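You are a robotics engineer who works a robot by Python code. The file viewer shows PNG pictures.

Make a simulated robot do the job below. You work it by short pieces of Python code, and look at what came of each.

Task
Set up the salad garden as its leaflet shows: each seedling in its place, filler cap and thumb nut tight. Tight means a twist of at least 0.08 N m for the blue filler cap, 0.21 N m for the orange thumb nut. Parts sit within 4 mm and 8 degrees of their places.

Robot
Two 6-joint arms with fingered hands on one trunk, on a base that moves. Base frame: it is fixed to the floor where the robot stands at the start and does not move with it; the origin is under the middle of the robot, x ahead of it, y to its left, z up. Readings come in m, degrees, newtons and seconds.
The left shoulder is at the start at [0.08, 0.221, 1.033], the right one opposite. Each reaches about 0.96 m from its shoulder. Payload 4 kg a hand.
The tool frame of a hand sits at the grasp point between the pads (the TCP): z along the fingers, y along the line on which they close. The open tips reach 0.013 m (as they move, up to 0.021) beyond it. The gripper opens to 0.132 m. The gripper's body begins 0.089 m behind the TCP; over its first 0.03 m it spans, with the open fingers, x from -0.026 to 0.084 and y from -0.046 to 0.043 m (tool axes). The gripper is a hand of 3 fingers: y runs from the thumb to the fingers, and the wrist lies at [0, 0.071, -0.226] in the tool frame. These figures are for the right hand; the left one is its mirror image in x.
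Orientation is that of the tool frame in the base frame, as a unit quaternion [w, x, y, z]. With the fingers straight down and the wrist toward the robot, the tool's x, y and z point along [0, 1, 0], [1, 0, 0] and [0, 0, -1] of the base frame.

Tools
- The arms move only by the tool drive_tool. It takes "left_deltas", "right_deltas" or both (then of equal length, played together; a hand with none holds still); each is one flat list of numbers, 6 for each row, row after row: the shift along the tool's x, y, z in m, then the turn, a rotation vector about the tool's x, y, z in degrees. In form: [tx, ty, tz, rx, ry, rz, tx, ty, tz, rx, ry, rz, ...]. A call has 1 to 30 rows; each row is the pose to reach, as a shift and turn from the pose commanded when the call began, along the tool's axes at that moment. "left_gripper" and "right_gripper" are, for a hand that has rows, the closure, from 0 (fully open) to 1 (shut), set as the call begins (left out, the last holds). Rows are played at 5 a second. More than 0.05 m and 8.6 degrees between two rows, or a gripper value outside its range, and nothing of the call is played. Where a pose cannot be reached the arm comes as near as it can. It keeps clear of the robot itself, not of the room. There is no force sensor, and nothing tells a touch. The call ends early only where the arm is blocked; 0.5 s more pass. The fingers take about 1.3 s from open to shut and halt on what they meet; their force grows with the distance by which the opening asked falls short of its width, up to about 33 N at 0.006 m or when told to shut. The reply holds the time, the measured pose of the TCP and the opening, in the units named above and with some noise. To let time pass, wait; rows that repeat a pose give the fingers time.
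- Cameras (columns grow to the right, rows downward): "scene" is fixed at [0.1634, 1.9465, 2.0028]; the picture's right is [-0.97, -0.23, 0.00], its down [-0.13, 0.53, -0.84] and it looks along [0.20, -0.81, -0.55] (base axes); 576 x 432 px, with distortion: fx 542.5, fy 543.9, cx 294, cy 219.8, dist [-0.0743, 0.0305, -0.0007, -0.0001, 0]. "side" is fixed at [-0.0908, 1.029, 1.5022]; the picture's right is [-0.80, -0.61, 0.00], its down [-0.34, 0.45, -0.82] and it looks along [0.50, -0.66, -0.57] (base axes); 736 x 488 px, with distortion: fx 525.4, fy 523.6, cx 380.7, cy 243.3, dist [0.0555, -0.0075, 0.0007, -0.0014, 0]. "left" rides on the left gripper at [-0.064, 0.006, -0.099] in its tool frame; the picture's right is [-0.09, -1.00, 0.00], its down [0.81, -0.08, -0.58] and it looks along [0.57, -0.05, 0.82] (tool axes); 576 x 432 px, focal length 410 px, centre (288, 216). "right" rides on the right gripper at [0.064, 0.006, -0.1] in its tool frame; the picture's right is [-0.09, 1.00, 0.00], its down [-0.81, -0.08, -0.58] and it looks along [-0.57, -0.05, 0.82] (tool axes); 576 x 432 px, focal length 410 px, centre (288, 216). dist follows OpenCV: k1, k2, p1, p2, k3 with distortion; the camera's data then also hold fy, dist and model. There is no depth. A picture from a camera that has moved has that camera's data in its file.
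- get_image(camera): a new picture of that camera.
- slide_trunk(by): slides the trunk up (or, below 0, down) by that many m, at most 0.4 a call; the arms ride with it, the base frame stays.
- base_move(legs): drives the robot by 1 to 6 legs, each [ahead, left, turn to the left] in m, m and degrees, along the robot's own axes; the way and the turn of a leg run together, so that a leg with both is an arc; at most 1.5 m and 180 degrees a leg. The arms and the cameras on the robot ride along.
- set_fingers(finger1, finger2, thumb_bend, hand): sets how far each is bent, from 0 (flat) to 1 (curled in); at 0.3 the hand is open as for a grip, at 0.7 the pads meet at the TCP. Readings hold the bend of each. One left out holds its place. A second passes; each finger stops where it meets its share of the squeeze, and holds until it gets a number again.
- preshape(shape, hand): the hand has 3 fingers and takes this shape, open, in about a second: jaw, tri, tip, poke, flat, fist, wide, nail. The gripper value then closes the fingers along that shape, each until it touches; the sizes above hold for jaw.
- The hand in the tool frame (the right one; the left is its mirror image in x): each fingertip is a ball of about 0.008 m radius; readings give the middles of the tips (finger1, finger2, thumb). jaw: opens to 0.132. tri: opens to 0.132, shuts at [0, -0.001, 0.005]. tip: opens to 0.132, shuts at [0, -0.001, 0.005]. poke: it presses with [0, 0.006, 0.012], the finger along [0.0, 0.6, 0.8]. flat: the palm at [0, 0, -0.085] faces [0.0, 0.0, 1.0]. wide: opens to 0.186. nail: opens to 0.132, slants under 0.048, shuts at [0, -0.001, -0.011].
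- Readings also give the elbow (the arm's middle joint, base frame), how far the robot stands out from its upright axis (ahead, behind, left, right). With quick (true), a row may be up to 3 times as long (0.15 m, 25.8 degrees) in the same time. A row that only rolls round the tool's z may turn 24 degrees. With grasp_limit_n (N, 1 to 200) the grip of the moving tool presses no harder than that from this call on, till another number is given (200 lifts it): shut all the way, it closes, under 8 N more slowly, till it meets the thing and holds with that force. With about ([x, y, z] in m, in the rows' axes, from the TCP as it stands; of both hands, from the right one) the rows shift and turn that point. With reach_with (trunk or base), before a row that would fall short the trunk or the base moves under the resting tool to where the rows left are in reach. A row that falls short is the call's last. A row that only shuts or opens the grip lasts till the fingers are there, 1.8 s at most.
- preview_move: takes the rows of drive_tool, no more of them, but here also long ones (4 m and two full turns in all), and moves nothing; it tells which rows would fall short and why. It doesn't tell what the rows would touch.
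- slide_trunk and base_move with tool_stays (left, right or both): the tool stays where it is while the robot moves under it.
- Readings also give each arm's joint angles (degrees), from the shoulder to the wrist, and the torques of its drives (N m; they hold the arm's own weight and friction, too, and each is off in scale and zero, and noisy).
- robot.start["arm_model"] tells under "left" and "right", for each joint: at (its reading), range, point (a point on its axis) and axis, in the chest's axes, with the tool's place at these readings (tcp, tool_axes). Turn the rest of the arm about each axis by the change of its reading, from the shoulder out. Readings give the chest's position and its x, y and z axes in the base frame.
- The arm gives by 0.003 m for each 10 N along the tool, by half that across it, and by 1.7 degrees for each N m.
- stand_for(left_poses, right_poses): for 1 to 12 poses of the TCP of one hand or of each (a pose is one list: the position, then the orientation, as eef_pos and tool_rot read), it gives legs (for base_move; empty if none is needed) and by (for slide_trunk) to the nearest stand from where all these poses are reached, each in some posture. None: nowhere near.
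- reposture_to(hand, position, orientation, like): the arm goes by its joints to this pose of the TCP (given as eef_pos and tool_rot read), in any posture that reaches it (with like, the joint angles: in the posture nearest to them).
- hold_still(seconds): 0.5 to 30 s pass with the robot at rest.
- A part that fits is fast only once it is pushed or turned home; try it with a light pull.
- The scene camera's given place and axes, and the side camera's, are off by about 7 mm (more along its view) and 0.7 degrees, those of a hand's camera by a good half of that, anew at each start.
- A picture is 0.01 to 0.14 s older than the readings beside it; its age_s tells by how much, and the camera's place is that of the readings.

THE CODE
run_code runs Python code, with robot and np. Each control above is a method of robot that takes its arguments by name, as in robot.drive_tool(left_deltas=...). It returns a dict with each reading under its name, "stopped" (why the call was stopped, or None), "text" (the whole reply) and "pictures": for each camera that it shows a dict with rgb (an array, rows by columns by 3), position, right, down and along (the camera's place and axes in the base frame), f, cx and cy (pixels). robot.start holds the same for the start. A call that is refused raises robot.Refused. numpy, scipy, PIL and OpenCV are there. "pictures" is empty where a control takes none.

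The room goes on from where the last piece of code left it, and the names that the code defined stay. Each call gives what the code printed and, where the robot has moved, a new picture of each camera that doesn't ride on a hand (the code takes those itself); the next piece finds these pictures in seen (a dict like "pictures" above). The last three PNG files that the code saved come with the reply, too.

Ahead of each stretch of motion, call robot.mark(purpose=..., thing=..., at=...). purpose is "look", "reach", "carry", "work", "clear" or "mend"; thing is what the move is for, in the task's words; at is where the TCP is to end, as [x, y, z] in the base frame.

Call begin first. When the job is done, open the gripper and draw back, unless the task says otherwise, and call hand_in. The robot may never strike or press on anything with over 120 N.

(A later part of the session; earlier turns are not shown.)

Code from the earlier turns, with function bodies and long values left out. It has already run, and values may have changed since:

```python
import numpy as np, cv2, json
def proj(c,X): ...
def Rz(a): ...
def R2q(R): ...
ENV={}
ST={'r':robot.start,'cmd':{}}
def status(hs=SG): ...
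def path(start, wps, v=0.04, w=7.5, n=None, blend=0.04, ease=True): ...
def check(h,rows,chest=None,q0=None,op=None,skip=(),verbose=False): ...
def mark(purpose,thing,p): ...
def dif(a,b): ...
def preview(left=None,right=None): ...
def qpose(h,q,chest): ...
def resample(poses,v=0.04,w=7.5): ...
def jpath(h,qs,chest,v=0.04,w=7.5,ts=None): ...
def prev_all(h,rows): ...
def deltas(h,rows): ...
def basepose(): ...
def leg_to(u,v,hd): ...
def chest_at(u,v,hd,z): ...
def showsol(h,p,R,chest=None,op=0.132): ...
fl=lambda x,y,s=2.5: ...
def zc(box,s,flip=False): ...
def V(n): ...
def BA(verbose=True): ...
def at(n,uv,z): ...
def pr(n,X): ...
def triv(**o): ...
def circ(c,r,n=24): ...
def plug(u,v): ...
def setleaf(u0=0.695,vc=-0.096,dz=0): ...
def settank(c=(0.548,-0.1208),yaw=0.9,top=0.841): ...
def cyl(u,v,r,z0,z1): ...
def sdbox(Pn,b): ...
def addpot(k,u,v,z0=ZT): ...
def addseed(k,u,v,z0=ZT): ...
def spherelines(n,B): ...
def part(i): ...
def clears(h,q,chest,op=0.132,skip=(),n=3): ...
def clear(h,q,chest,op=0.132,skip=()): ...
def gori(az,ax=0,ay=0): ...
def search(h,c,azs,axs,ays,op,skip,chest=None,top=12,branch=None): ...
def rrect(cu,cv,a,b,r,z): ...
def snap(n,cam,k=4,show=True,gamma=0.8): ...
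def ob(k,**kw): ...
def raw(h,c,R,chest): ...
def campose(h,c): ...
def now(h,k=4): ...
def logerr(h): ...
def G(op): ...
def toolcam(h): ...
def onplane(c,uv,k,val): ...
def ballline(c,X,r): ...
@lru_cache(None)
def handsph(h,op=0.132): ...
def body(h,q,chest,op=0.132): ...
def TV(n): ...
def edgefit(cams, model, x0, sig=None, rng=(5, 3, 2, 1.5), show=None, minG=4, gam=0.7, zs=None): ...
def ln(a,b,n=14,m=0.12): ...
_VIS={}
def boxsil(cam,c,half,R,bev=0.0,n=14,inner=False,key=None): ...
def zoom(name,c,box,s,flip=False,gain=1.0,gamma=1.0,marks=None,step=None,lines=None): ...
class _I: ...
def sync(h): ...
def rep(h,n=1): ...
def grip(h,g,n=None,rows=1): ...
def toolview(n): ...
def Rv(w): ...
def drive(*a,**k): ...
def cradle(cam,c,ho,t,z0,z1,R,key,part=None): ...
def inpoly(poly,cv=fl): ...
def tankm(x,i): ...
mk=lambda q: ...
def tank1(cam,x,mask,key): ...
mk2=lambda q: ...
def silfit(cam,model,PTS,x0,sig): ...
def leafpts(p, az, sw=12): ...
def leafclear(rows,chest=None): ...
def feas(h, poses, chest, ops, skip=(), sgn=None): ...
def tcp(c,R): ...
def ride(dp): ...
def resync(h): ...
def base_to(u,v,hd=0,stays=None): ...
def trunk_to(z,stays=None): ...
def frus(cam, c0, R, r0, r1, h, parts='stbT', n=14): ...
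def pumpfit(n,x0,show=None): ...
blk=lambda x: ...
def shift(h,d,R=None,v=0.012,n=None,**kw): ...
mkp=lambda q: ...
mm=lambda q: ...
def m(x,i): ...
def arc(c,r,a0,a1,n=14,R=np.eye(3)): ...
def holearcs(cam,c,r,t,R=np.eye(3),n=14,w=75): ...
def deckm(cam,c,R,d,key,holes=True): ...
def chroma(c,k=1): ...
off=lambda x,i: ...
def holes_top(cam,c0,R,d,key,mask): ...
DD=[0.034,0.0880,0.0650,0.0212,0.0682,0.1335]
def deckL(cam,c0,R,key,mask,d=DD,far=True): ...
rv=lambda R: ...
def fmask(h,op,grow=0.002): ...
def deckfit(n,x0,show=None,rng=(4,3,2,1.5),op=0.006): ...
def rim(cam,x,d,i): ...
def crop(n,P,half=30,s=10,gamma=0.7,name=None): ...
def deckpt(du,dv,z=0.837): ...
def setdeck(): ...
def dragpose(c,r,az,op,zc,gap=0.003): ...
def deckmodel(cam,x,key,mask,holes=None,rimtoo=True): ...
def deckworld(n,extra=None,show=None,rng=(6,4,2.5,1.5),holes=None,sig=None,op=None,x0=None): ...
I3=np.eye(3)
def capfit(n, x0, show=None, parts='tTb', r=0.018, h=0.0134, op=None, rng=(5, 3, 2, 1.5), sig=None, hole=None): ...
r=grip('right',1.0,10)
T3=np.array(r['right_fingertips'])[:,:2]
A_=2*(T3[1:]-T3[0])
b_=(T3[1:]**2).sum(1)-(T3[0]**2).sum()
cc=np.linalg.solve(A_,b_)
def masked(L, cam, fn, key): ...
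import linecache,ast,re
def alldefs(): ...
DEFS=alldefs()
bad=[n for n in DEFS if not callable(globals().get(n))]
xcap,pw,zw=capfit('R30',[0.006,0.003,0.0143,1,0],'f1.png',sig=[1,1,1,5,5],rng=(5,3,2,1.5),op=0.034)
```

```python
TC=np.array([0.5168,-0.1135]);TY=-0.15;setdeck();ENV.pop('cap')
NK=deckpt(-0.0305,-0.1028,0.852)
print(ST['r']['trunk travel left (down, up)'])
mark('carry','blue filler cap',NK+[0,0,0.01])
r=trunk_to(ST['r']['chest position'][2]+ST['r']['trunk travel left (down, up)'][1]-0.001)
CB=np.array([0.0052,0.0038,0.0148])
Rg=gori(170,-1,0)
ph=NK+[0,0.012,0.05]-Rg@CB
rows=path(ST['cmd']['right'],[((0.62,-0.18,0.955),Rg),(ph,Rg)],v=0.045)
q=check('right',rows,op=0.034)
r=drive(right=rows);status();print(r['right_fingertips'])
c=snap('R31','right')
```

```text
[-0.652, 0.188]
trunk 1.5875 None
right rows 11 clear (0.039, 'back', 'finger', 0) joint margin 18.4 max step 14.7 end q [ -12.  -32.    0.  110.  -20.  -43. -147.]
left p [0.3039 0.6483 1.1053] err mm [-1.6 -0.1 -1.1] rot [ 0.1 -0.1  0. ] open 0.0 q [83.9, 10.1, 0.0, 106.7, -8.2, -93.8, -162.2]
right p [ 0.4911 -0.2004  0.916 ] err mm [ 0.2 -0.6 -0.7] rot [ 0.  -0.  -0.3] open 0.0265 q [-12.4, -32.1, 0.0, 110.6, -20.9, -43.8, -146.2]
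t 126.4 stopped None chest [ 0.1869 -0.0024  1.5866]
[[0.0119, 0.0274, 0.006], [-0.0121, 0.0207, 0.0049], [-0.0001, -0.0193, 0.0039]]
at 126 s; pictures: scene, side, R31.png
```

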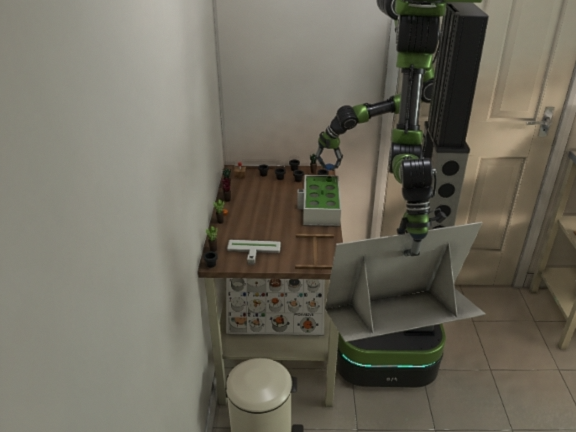

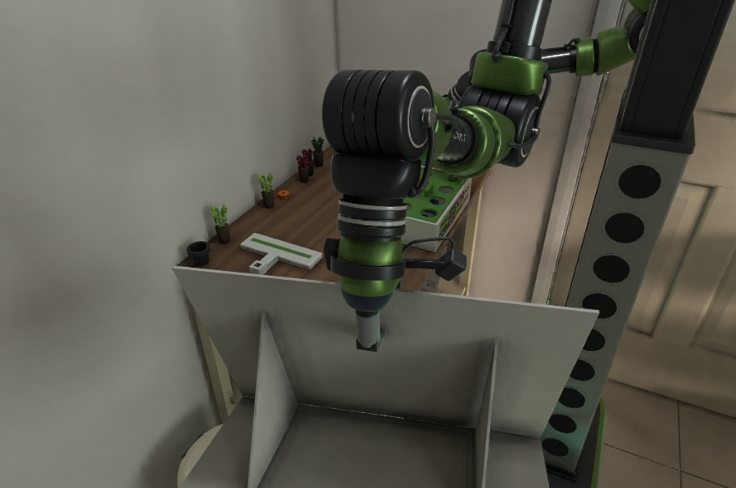

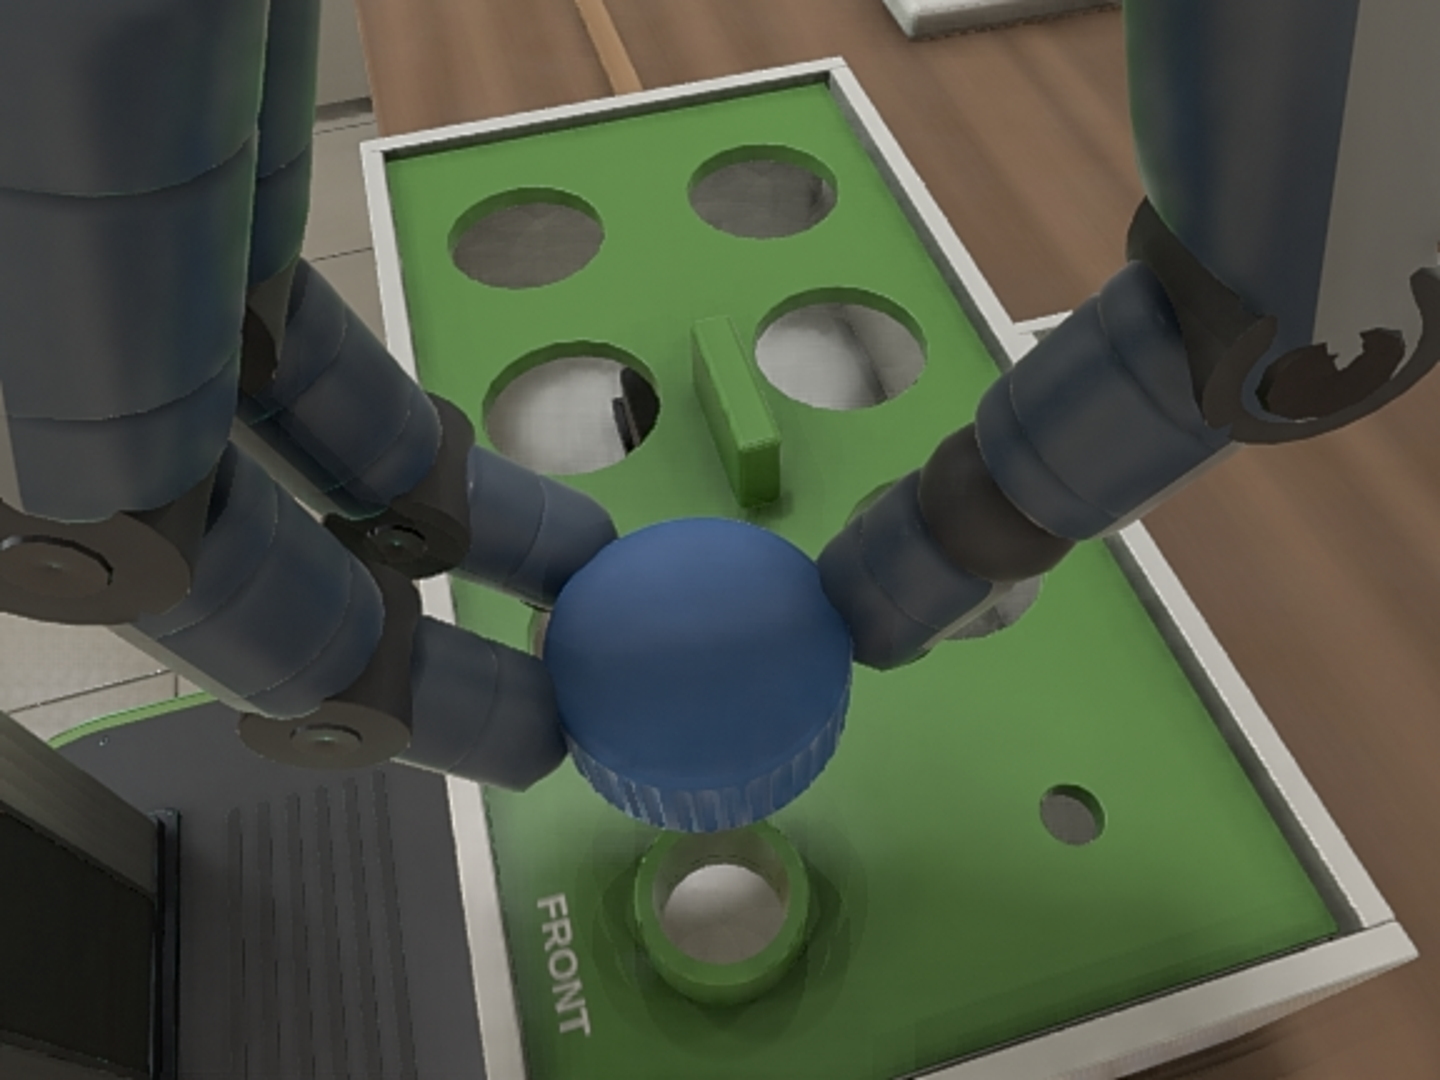

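```python
capm=inpoly([(530,650),(600,520),(700,505),(800,540),(865,650),(850,760),(780,838),(700,845),(600,800)])
xw=deckworld('R31',extra=capm,show='f1.png',op=0.034)
tv=TV('R31');_VIS.clear();zd=xw[2]
n0=at('R31',fl(722,895),0.851);print(n0)
def neckM(x,i):
    c0=np.array([x[0],x[1],zd]);L=frus(tv,c0,I3,x[2],x[2],x[3],'tTb',n=20)+[arc(c0+[0,0,x[3]],x[4],0,360,40)]+frus(tv,c0-[0,0,x[5]],I3,x[4],x[4],0.02,'B',n=8)[0:1]
    L[-1]=L[-1][4:-4]
    return masked(L,tv,capm,'nk')
xnk=edgefit([tv],neckM,[n0[0],n0[1],0.014,0.013,0.0108,0.0045],show='f2.png',minG=1.5,rng=(3,2,1.5),sig=[1,1,1,1,1,1e-4])
g0=at('R31',fl(1072,815),zd)
xg=edgefit([tv],lambda x,i:[arc(np.array([x[0],x[1],zd]),x[2],0,360,40)],[g0[0],g0[1],0.0055],show='f3.png',minG=1.5,rng=(2,1.5))
print(Rz(-xw[3])[:2,:2]@(xnk[:2]-xw[:2]),Rz(-xw[3])[:2,:2]@(xg[:2]-xw[:2]))
xcap,pw,zw=capfit('R31',xcap,None,sig=[1,1,1,5,5],rng=(3,2,1.5),op=0.034);print(xcap,pw,zw)
```

```text
fit n 87 / 96 med px 0.28 p85 0.55 x [ 0.5179 -0.1134  0.8368  0.0154]
[ 0.4854 -0.2152  0.851 ]
fit n 141 / 145 med px 0.18 p85 0.51 x [ 0.4854 -0.2147  0.0142  0.0143  0.0112  0.0074]
fit n 40 / 40 med px 0.14 p85 0.32 x [ 0.5515 -0.2152  0.0058]
[-0.0325 -0.1013] [ 0.0336 -0.1019]
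fit n 88 / 101 med px 0.22 p85 0.57 x [0.005  0.0038 0.015  2.4452 0.306 ]
[0.005  0.0038 0.015  2.4452 0.306 ] [ 0.487  -0.2042  0.9017] [-0.0254  0.0008  0.9997]
at 126 s; pictures: f1.png, f2.png, f3.png
```

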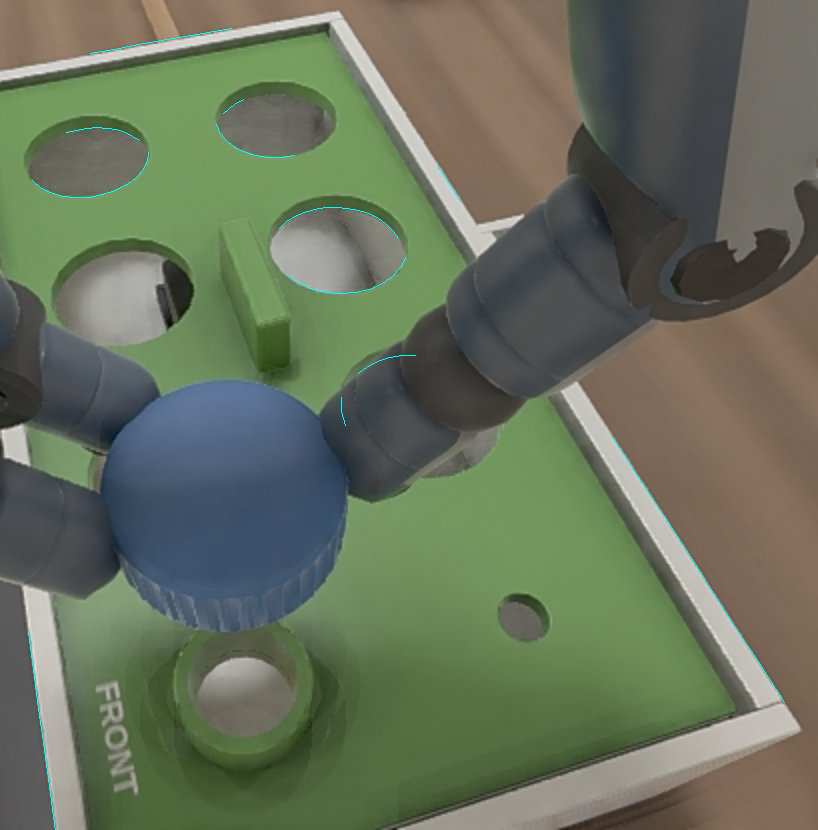

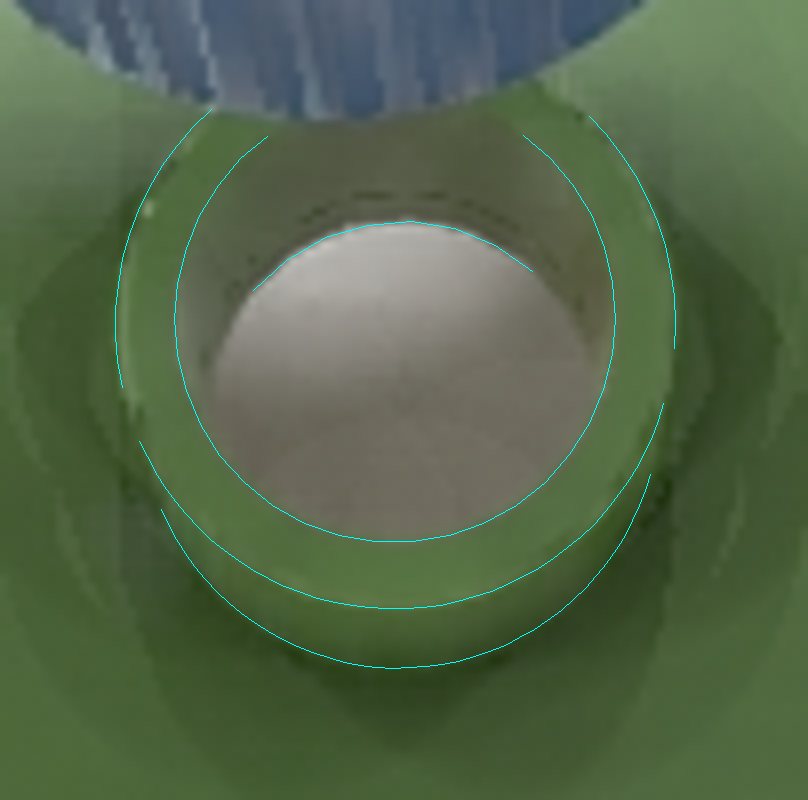

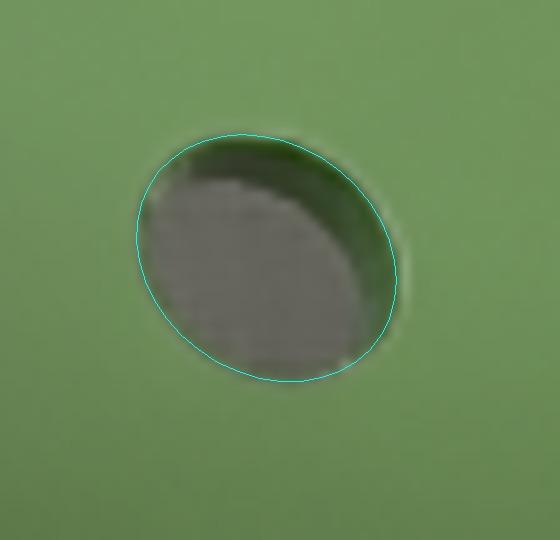

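```python
TC=xw[:2].copy();TY=xw[3];setdeck()
Rg=gori(170,-1.6,0)
d=np.r_[xnk[:2],0.856]-pw;print(d)
p0,R0=ST['cmd']['right']
rows=path((p0,R0),[(p0+[d[0],d[1],-0.025],Rg),(p0+d,Rg)],v=0.016,blend=0.01)
r=drive(right=rows);status()
c=snap('R32','right')
xcap,pw,zw=capfit('R32',xcap,None,sig=[1,1,1,5,5],rng=(3,2,1.5),op=0.034);print(xcap,pw,zw)
xw2=deckworld('R32',extra=capm,show='f1.png',op=0.034)
```

```text
[-0.0016 -0.0105 -0.0457]
left p [0.3041 0.6484 1.1053] err mm [-1.5 -0.  -1.1] rot [ 0.1 -0.1  0. ] open 0.0 q [83.9, 10.1, 0.0, 106.7, -8.2, -93.8, -162.2]
right p [ 0.4889 -0.2094  0.872 ] err mm [-0.5  0.9  1. ] rot [-0.1 -0.  -0.3] open 0.0265 q [-8.8, -30.0, 0.0, 101.6, -20.5, -36.6, -147.8]
t 127.6 stopped None chest [ 0.187  -0.0024  1.5867]
fit n 86 / 98 med px 0.25 p85 0.68 x [ 0.0054  0.0038  0.0145  2.259  -0.4176]
[ 0.0054  0.0038  0.0145  2.259  -0.4176] [ 0.4845 -0.2149  0.8572] [-0.0087  0.0104  0.9999]
fit n 64 / 88 med px 0.26 p85 0.53 x [ 0.5177 -0.1136  0.8379 -0.2082]
at 128 s; pictures: scene, side, R32.png, f1.png
```

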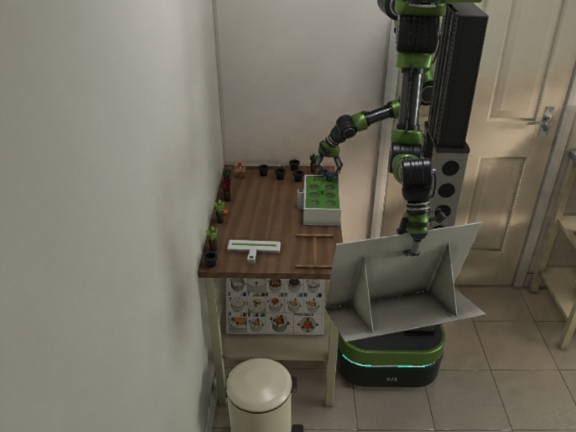

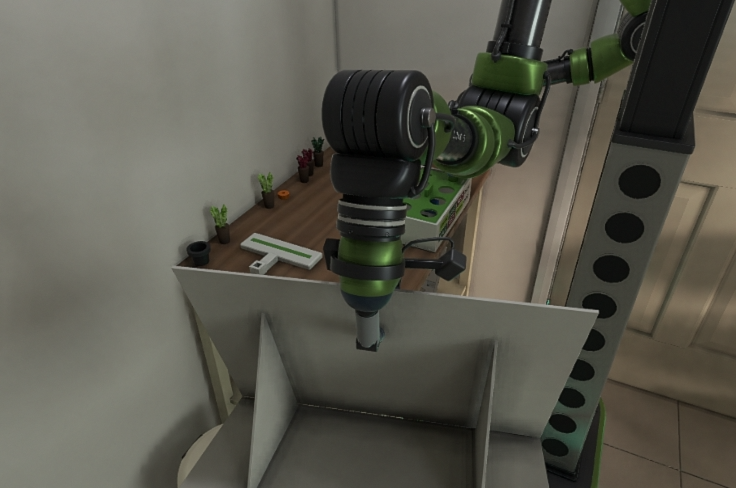

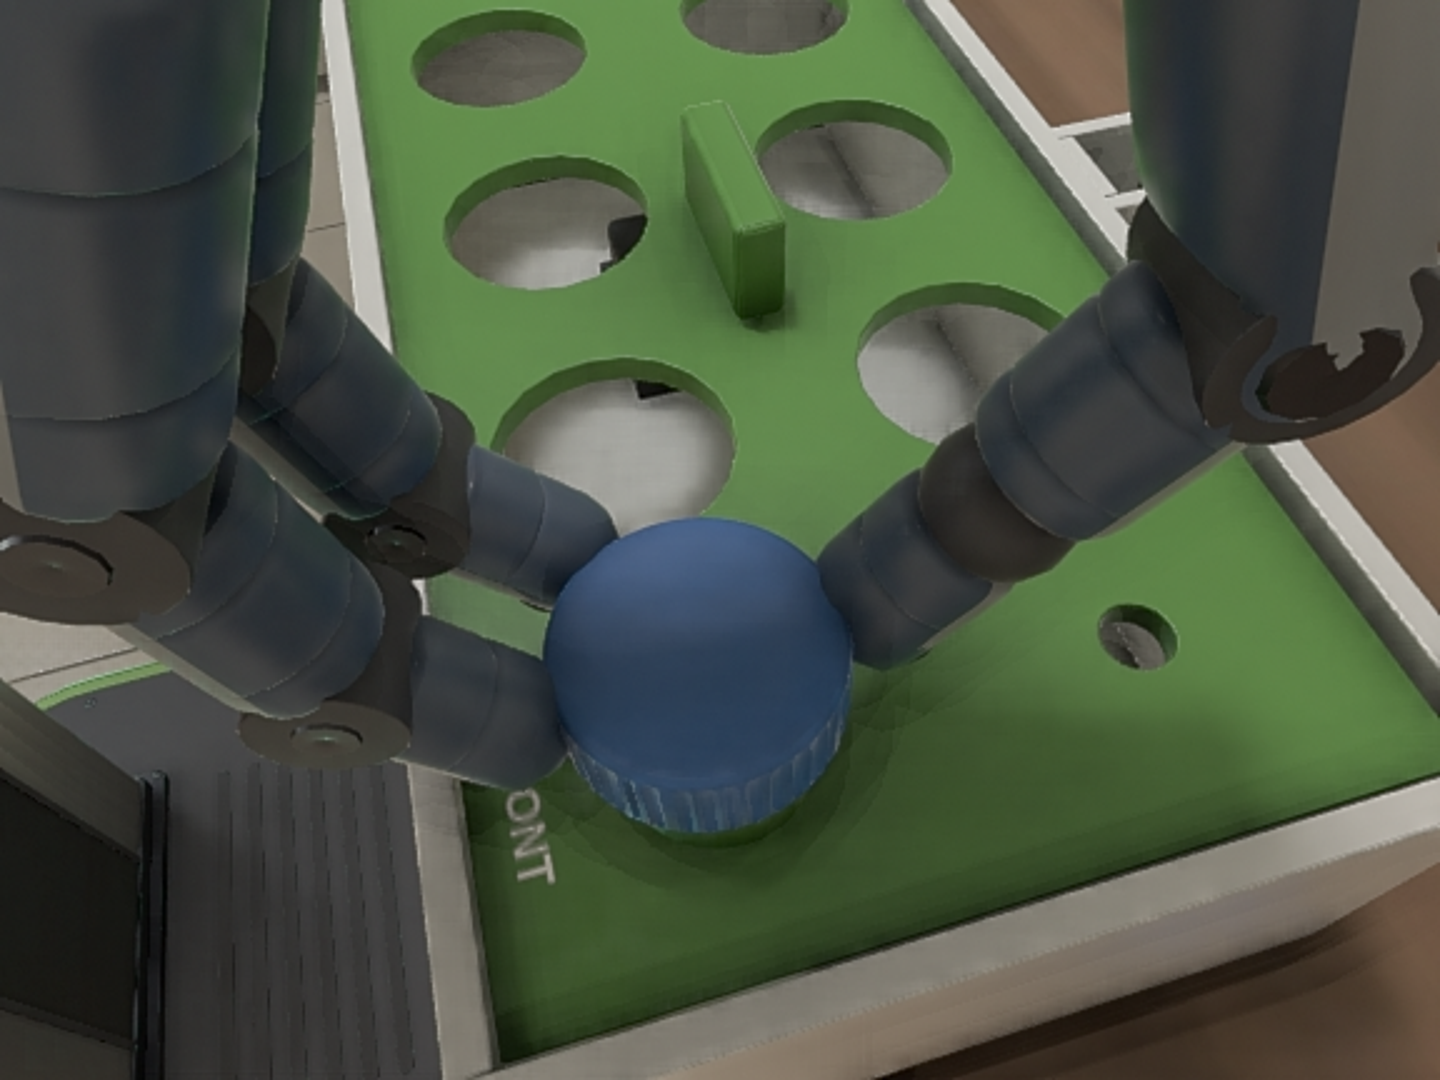

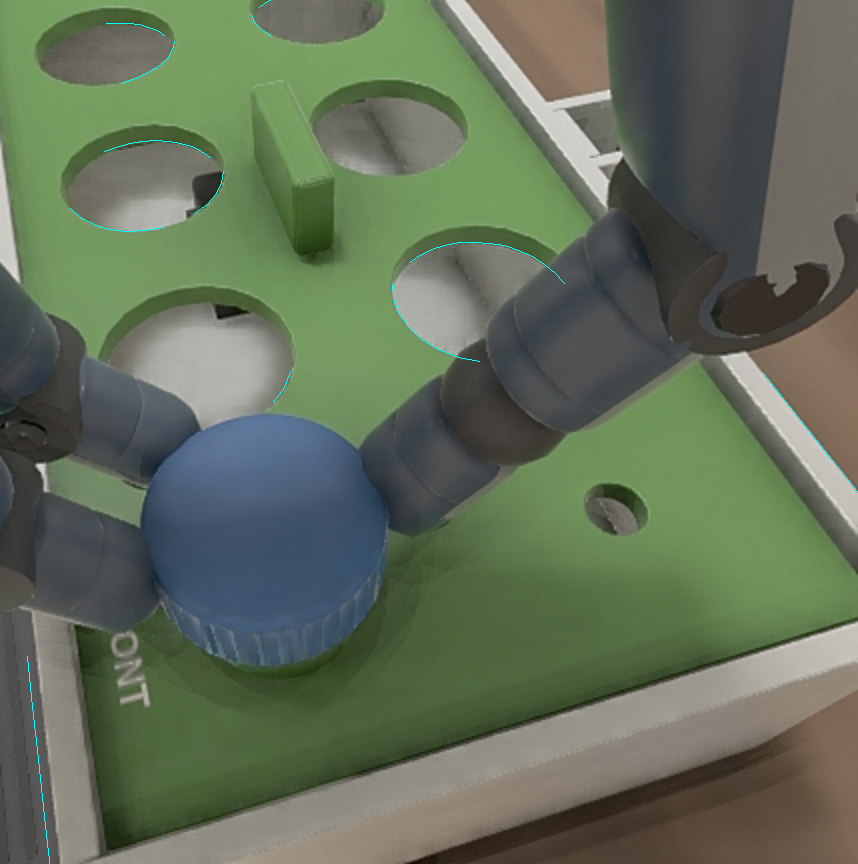

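```python
exec(DEFS['fmask'][1].replace('[16:]','[14:]'))
xw2=deckworld('R32',extra=capm,show='f1.png',op=0.034)
tv=TV('R32');_VIS.clear()
for zd in (xw2[2],):
    x_=edgefit([tv],lambda x,i:masked(frus(tv,np.array([x[0],x[1],zd]),I3,0.0142,0.0142,0.014,'b',n=30),tv,inpoly([(530,650),(600,520),(700,505),(800,540),(865,650),(850,730),(790,815),(700,838),(640,828),(600,800)]),'nb'),xnk[:2],minG=1,rng=(2,1.5),show='f2.png');print('neck',x_)
    g_=edgefit([tv],lambda x,i:[arc(np.array([x[0],x[1],zd]),x[2],0,360,40)],xg,minG=1.5,rng=(3,2,1.5));print('neck from gauge hole',g_[:2]+xnk[:2]-xg[:2])
print('cap',pw, 'neck top',zd+0.0145)
```

```text
fit n 151 / 206 med px 0.32 p85 0.8 x [ 0.5179 -0.1133  0.8376 -0.2348]
fit n 43 / 45 med px 0.21 p85 0.49 x [ 0.4859 -0.2144]
neck [ 0.4859 -0.2144]
fit n 39 / 40 med px 0.17 p85 0.46 x [ 0.5517 -0.215   0.0057]
neck from gauge hole [ 0.4856 -0.2144]
cap [ 0.4845 -0.2149  0.8572] neck top 0.8521085272970225
at 128 s; pictures: f1.png, f2.png
```

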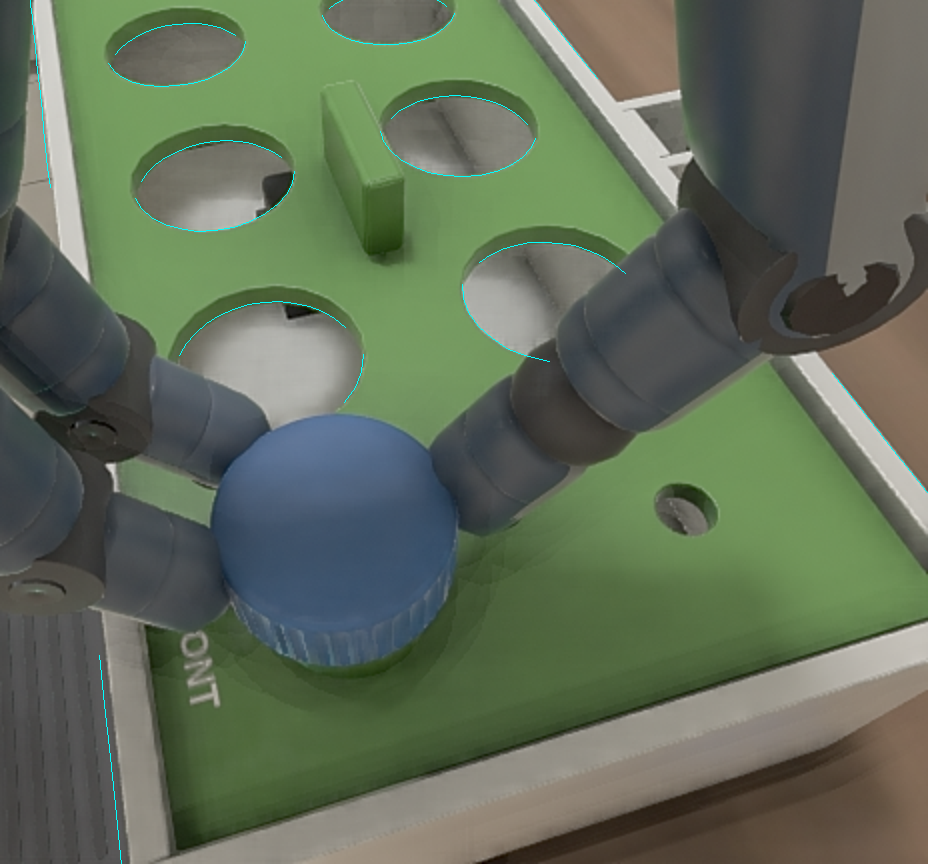

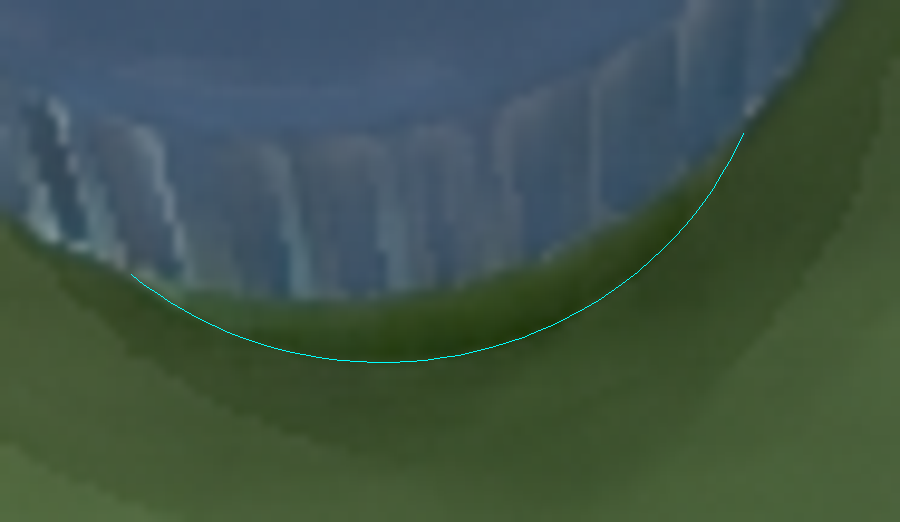

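```python
p0,R0=ST['cmd']['right']
rows=[(p0+[0.0011,0.0004,-0.003],R0),(p0+[0.0011,0.0004,-0.007],R0),(p0+[0.0011,0.0004,-0.0105],R0),(p0+[0.0011,0.0004,-0.012],R0)]
r=drive(right=rows);status();print(r['right_fingertips'],r['right_joint torques'])
c=snap('R33','right')
def capstate(n,show=None):
    global xcap,xw2
    xcap,pw,zw=capfit(n,xcap,show,sig=[1,1,1,5,5],rng=(3,2,1.5),op=0.034)
    xw2=deckworld(n,extra=capm,op=0.034,x0=xw2)
    nk=xw2[:3]+Rz(xw2[3])@[-0.0318,-0.1012,0]
    print('cap in tool',xcap.round(4),'cap-neck foot mm',((pw-nk)*1000).round(1),'tilt',np.degrees(zw[:2]).round(1),'deck',xw2.round(4));return pw,nk
capstate('R33')
```

```text
left p [0.3039 0.6481 1.1055] err mm [-1.6 -0.3 -0.9] rot [ 0.1 -0.1  0. ] open 0.0 q [83.9, 10.1, 0.0, 106.7, -8.2, -93.8, -162.2]
right p [ 0.4907 -0.2089  0.8598] err mm [0.2 1.  0.8] rot [ 0.1  0.1 -0.2] open 0.0263 q [-8.5, -29.1, 0.0, 99.2, -20.4, -35.1, -147.6]
t 128.9 stopped None chest [ 0.1867 -0.0028  1.5867]
[[0.0119, 0.0274, 0.006], [-0.012, 0.0198, 0.0055], [-0.0001, -0.0193, 0.0039]] [-1.35, -1.16, 2.01, 6.61, -0.05, 0.58, 0.03]
fit n 92 / 98 med px 0.22 p85 0.79 x [0.0057 0.0038 0.0141 1.6104 0.1603]
fit n 131 / 211 med px 0.37 p85 0.94 x [ 0.5184 -0.1121  0.8372 -0.1757]
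cap in tool [0.0057 0.0038 0.0141 1.6104 0.1603] cap-neck foot mm [-0.3 -0.5  9.9] tilt [-0.  -0.3] deck [ 0.5184 -0.1121  0.8372 -0.1757]
at 129 s; pictures: scene, side, R33.png
```

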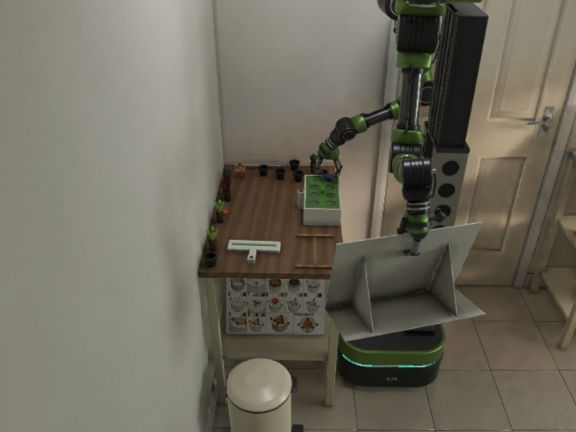

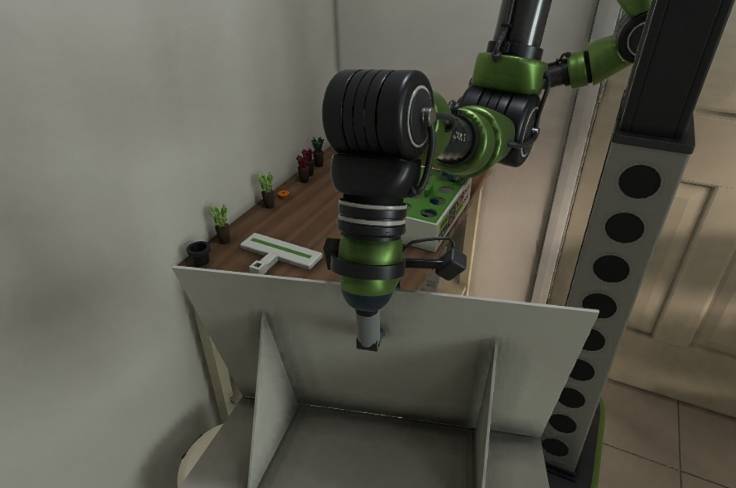

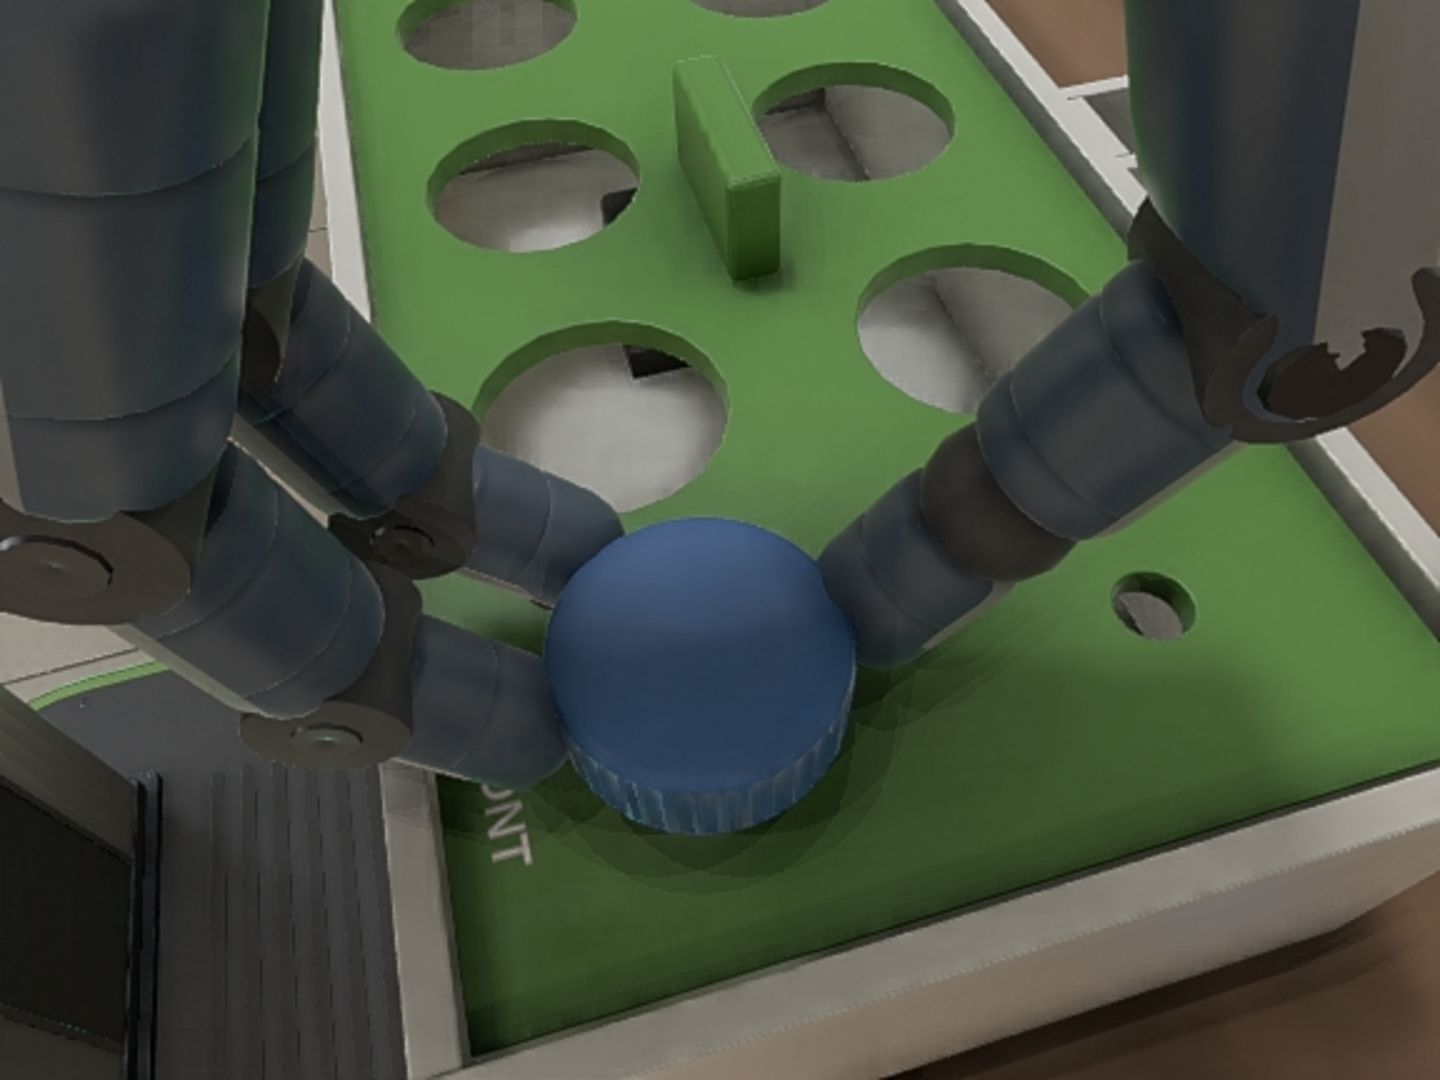

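```python
def turnrows(h,deg,dz,cb,step=8.3,start=None):
    p0,R0=start or ST['cmd'][h];A=p0+R0@cb
    n=max(int(np.ceil(abs(deg)/step+(1 if abs(deg)>20 else 0))),1);wt=np.ones(n)
    if n>=4: wt[0]=wt[-1]=0.5
    return [(A+[0,0,dz*s]-Rz(-deg*s)@R0@cb,Rz(-deg*s)@R0) for s in np.cumsum(wt)/wt.sum()]
CB=np.array([0.0055,0.0039,0.008])
rows=turnrows('right',338,-0.004,CB);check('right',rows,op=0.034,skip=('neck',));print(preview(None,rows[:30]))
mark('work','blue filler cap',ST['cmd']['right'][0])
TURN=0
def screwcap(deg,dz,name):
    global TURN
    r=drive(right=turnrows('right',deg,dz,CB));TURN+=deg
    print('turn',TURN,'tips',r['right_fingertips'],'tq',r['right_joint torques']);status(['right'])
    snap(name,'right');return capstate(name)
screwcap(100,-0.0006,'R34')
```

```text
right rows 42 clear (0.002, 'tankR', 'finger', 9) joint margin 2.0 max step 16.3 end q [ -0. -29.   0.  98.  13. -32. 160.]
[]
turn 100 tips [[0.012, 0.0256, 0.005], [-0.0119, 0.0185, 0.0037], [-0.0004, -0.0197, 0.0034]] tq [-1.34, 2.68, 2.13, 5.78, 0.08, -0.33, -0.37]
right p [ 0.4893 -0.2203  0.8602] err mm [ 0.1 -0.   1.8] rot [-0.1 -0.1  0.2] open 0.0271 q [-14.5, -16.4, 0.0, 90.8, -31.1, -97.3, -52.9]
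t 132.0 stopped None chest [ 0.1887 -0.0028  1.5869]
fit n 89 / 97 med px 0.25 p85 0.66 x [ 0.0057  0.003   0.0129  0.86   -0.7684]
Traceback (most recent call last):
  File "code118", line 8, in capstate
    xw2=deckworld(n,extra=capm,op=0.034,x0=xw2)
  File "code106", line 17, in deckworld
    return edgefit([tv],lambda x,i:deckmodel(tv,x,'dw',m,holes),[TC[0],TC[1],0.837,TY] if x0 is None else x0,rng=rng,show=show,zs=2,sig=sig)
  File "code40", line 44, in edgefit
    s=least_squares(res,x,loss='cauchy',x_scale='jac',max_nfev=20);x=s.x
  File "code40", line 41, in res
    o=[np.sum((np.vstack(pp(x,i))-E)*N,1)[ok]/0.4 for i,(E,N,ok) in enumerate(data)]
               ~~~~~~~~~~~~~~~~~~^~
ValueError: operands could not be broadcast together with shapes (162,2) (175,2)
at 132 s; pictures: scene, side, R34.png
```

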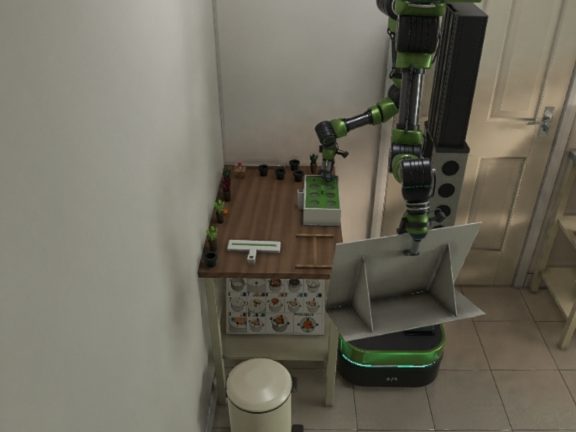

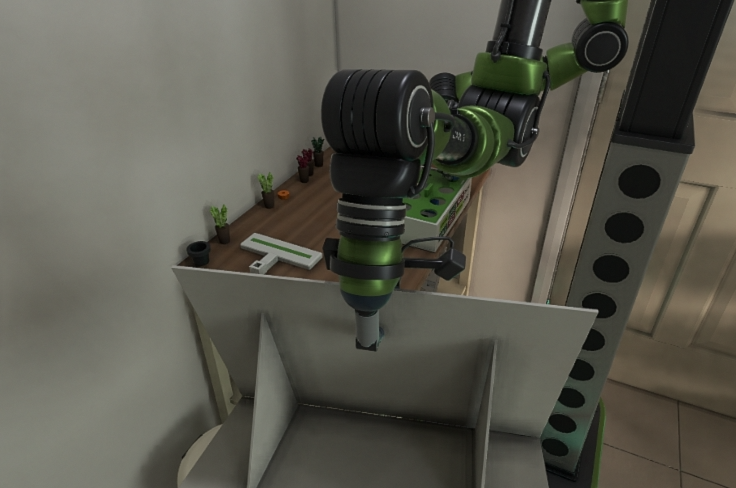

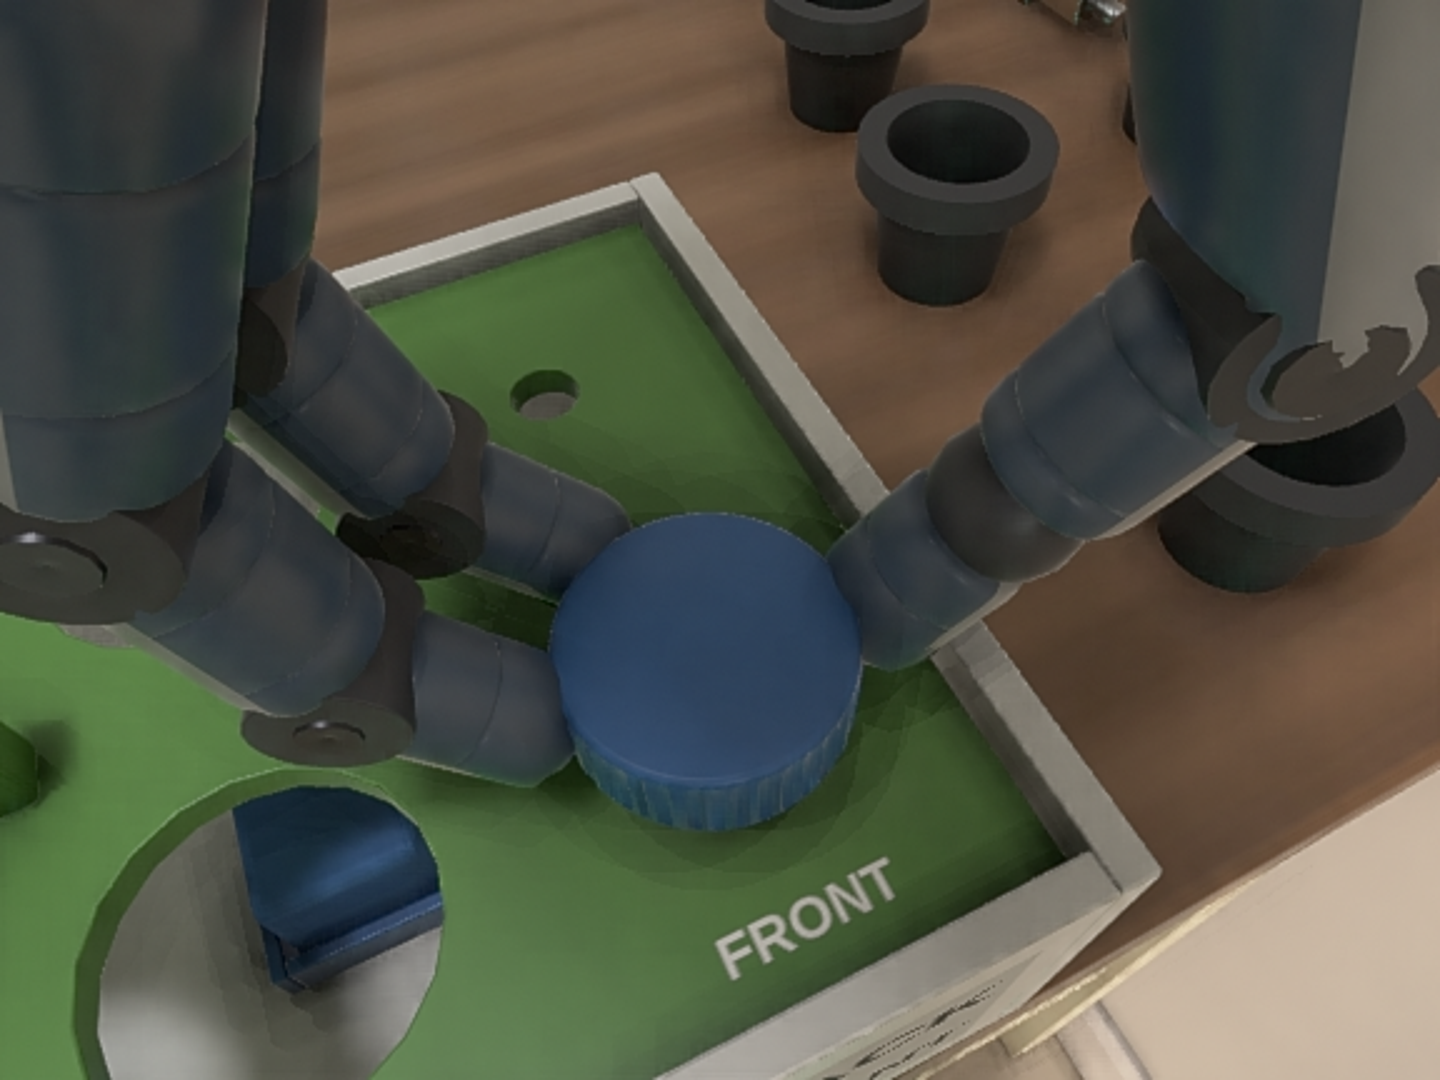

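```python
TK=np.array([0.0007,0.0,0.0052,0.0743,0.1398,0.0689,0.1342,0.0336,-0.1019,0.0058])  # tank offset du,dv, rim height, outer half, inner half, gauge hole
def deckmodel(cam,x,key,mask,holes=None,K=None,gauge=True):
    K=TK if K is None else K
    c0=np.array(x[:3]);R=Rz(x[3]);L=[]
    for i,su in enumerate((1,-1)):
        for k in range(3):
            if holes is not None and (i,k) not in holes: continue
            L+=holearcs(cam,c0+R@[su*DD[0],DD[1]-k*DD[2],0],DD[3],0.0045,R,w=80)
    if gauge:L.append(arc(c0+R@[K[7],K[8],0],K[9],0,360,16))
    P=lambda a,b:c0+R@[a+K[0],b+K[1],K[2]]
    for hu,hv in((K[3],K[4]),(K[5],K[6])):
        for s in(1,-1):
            L+=[ln(P(s*hu,-hv),P(s*hu,-0.02),12,0.06),ln(P(s*hu,0.02),P(s*hu,hv),12,0.06),ln(P(-hu,s*hv),P(hu,s*hv),14,0.06)]
    def mk(q): return mask(q)|(q[:,0]<3)|(q[:,0]>572)|(q[:,1]<3)|(q[:,1]>428)
    return masked(L,cam,mk,key)
names=['R27','R31','R32','R33','R34'];tvs=[TV(n) for n in names];_VIS.clear()
fms=[fmask('right',0.04,0.002)]+[(lambda q,f=fmask('right',0.03,0.002):f(q)|capm(q))]*4
x0=np.r_[TK,np.tile([0.5178,-0.1133,0.8372,-0.15],5)]
xa=edgefit(tvs,lambda x,i:deckmodel(tvs[i],x[10+4*i:14+4*i],'m%d'%i,fms[i],K=x[:10]),x0,rng=(4,3,2,1.5))
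TK=xa[:10];print(TK);print(xa[10:].reshape(-1,4))
xw2=xa[-4:];capstate('R34')
xw2=deckworld('R34',extra=capm,op=0.03,x0=xw2,show='f1.png')
xw2=xa[-8:-4];xcap[:3]=[0.0057,0.0038,0.0141];capstate('R33');xw2=xa[-12:-8];capstate('R32')
```

```text
fit n 855 / 881 med px 0.24 p85 0.66 x [ 0.0007 -0.0004  0.0045  0.075   0.14    0.0691  0.1342  0.0342 -0.1019  0.0058  0.5165 -0.1136  0.8376 -0.1316  0.5175 -0.1133  0.8368 -0.1412
  0.5179 -0.1128  0.8373 -0.1149  0.5183 -0.1123  0.8372 -0.1173  0.5174 -0.1143  0.8375 -0.1476]
[ 0.0007 -0.0004  0.0045  0.075   0.14    0.0691  0.1342  0.0342 -0.1019  0.0058]
[[ 0.5165 -0.1136  0.8376 -0.1316]
 [ 0.5175 -0.1133  0.8368 -0.1412]
 [ 0.5179 -0.1128  0.8373 -0.1149]
 [ 0.5183 -0.1123  0.8372 -0.1173]
 [ 0.5174 -0.1143  0.8375 -0.1476]]
fit n 91 / 97 med px 0.23 p85 0.68 x [ 0.0057  0.0031  0.013   0.5604 -0.7321]
fit n 79 / 81 med px 0.23 p85 0.59 x [ 0.5174 -0.1143  0.8375 -0.1499]
cap in tool [ 0.0057  0.0031  0.013   0.5604 -0.7321] cap-neck foot mm [-0.2 -0.5  9.4] tilt [ 0.2 -1.1] deck [ 0.5174 -0.1143  0.8375 -0.1499]
fit n 79 / 81 med px 0.23 p85 0.59 x [ 0.5174 -0.1143  0.8375 -0.1499]
fit n 88 / 96 med px 0.2 p85 0.64 x [0.0057 0.0037 0.0141 1.5987 0.0783]
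fit n 171 / 186 med px 0.33 p85 0.86 x [ 0.5183 -0.1123  0.8372 -0.1156]
cap in tool [0.0057 0.0037 0.0141 1.5987 0.0783] cap-neck foot mm [-0.3 -0.3  9.9] tilt [-0.  -0.2] deck [ 0.5183 -0.1123  0.8372 -0.1156]
fit n 85 / 97 med px 0.24 p85 0.64 x [ 0.0054  0.0038  0.0145  2.216  -0.4521]
fit n 209 / 217 med px 0.3 p85 0.74 x [ 0.5179 -0.1129  0.8373 -0.116 ]
cap in tool [ 0.0054  0.0038  0.0145  2.216  -0.4521] cap-neck foot mm [-1.5 -0.9 19.9] tilt [-0.5  0.6] deck [ 0.5179 -0.1129  0.8373 -0.116 ]
at 132 s; pictures: f1.png
```

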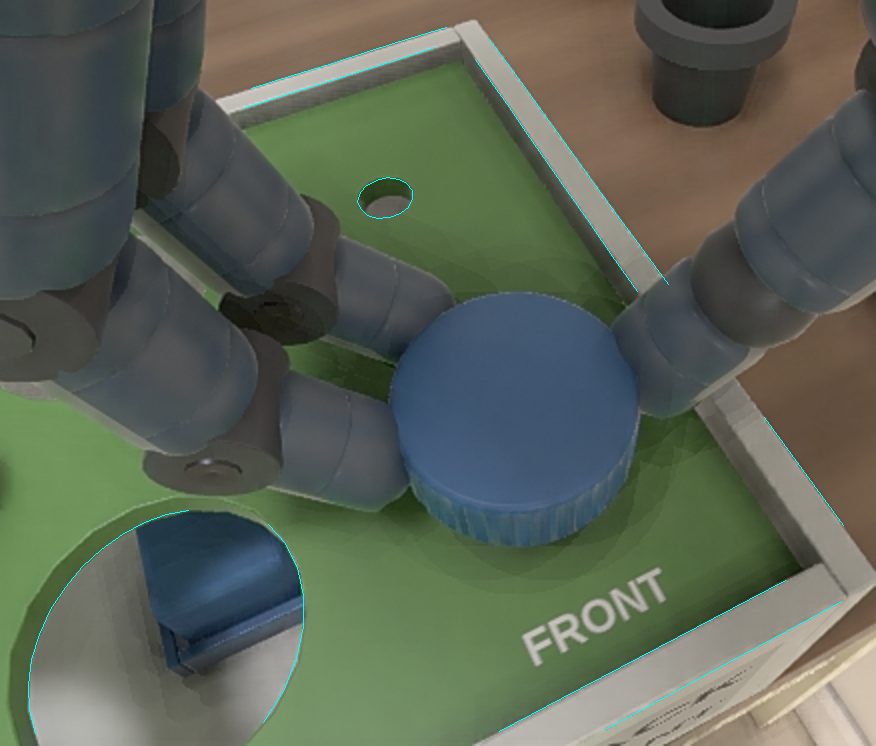

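```python
xw2=xa[-4:].copy();xcap=np.array([0.0057,0.0031,0.013,0.6,-0.7])
import io,contextlib
def quiet(f,*a,**k):
    with contextlib.redirect_stdout(io.StringIO()): return f(*a,**k)
def capstate(n,show=None):
    global xcap,xw2
    xcap,pw,zw=quiet(capfit,n,xcap,None,sig=[1,1,1,5,5],rng=(3,2,1.5),op=0.03)
    xw2=deckworld(n,extra=capm,op=0.03,x0=xw2,show=show,rng=(8,5,3,2,1.5),sig=[0.003,0.003,0.002,3])
    nk=xw2[:3]+Rz(xw2[3])@[-0.0318,-0.1012,0]
    print(n,'cap in tool',xcap.round(4),'cap-neck foot mm',((pw-nk)*1000).round(1),'tilt',np.degrees(zw[:2]).round(1));return pw,nk
screwcap(75,-0.0003,'R35')
```

```text
turn 175 tips [[0.012, 0.0256, 0.005], [-0.0119, 0.0185, 0.0037], [0.0001, -0.0191, 0.0032]] tq [-1.68, 5.8, 1.72, 6.39, 1.2, 0.16, -0.74]
right p [ 0.4799 -0.2203  0.8578] err mm [-1.  -0.6 -0.3] rot [0.1 0.1 0.1] open 0.0273 q [1.0, -12.5, 0.0, 87.3, 3.1, -113.3, 4.5]
t 134.6 stopped None chest [ 0.1883 -0.0043  1.5866]
fit n 38 / 38 med px 0.17 p85 0.34 x [ 0.5155 -0.1133  0.8368 -0.3877]
R35 cap in tool [ 0.005   0.0036  0.0134 -1.6313  0.5467] cap-neck foot mm [-0.1 -0.9  8.3] tilt [-2.9  0.6]
at 135 s; pictures: scene, side, R35.png
```

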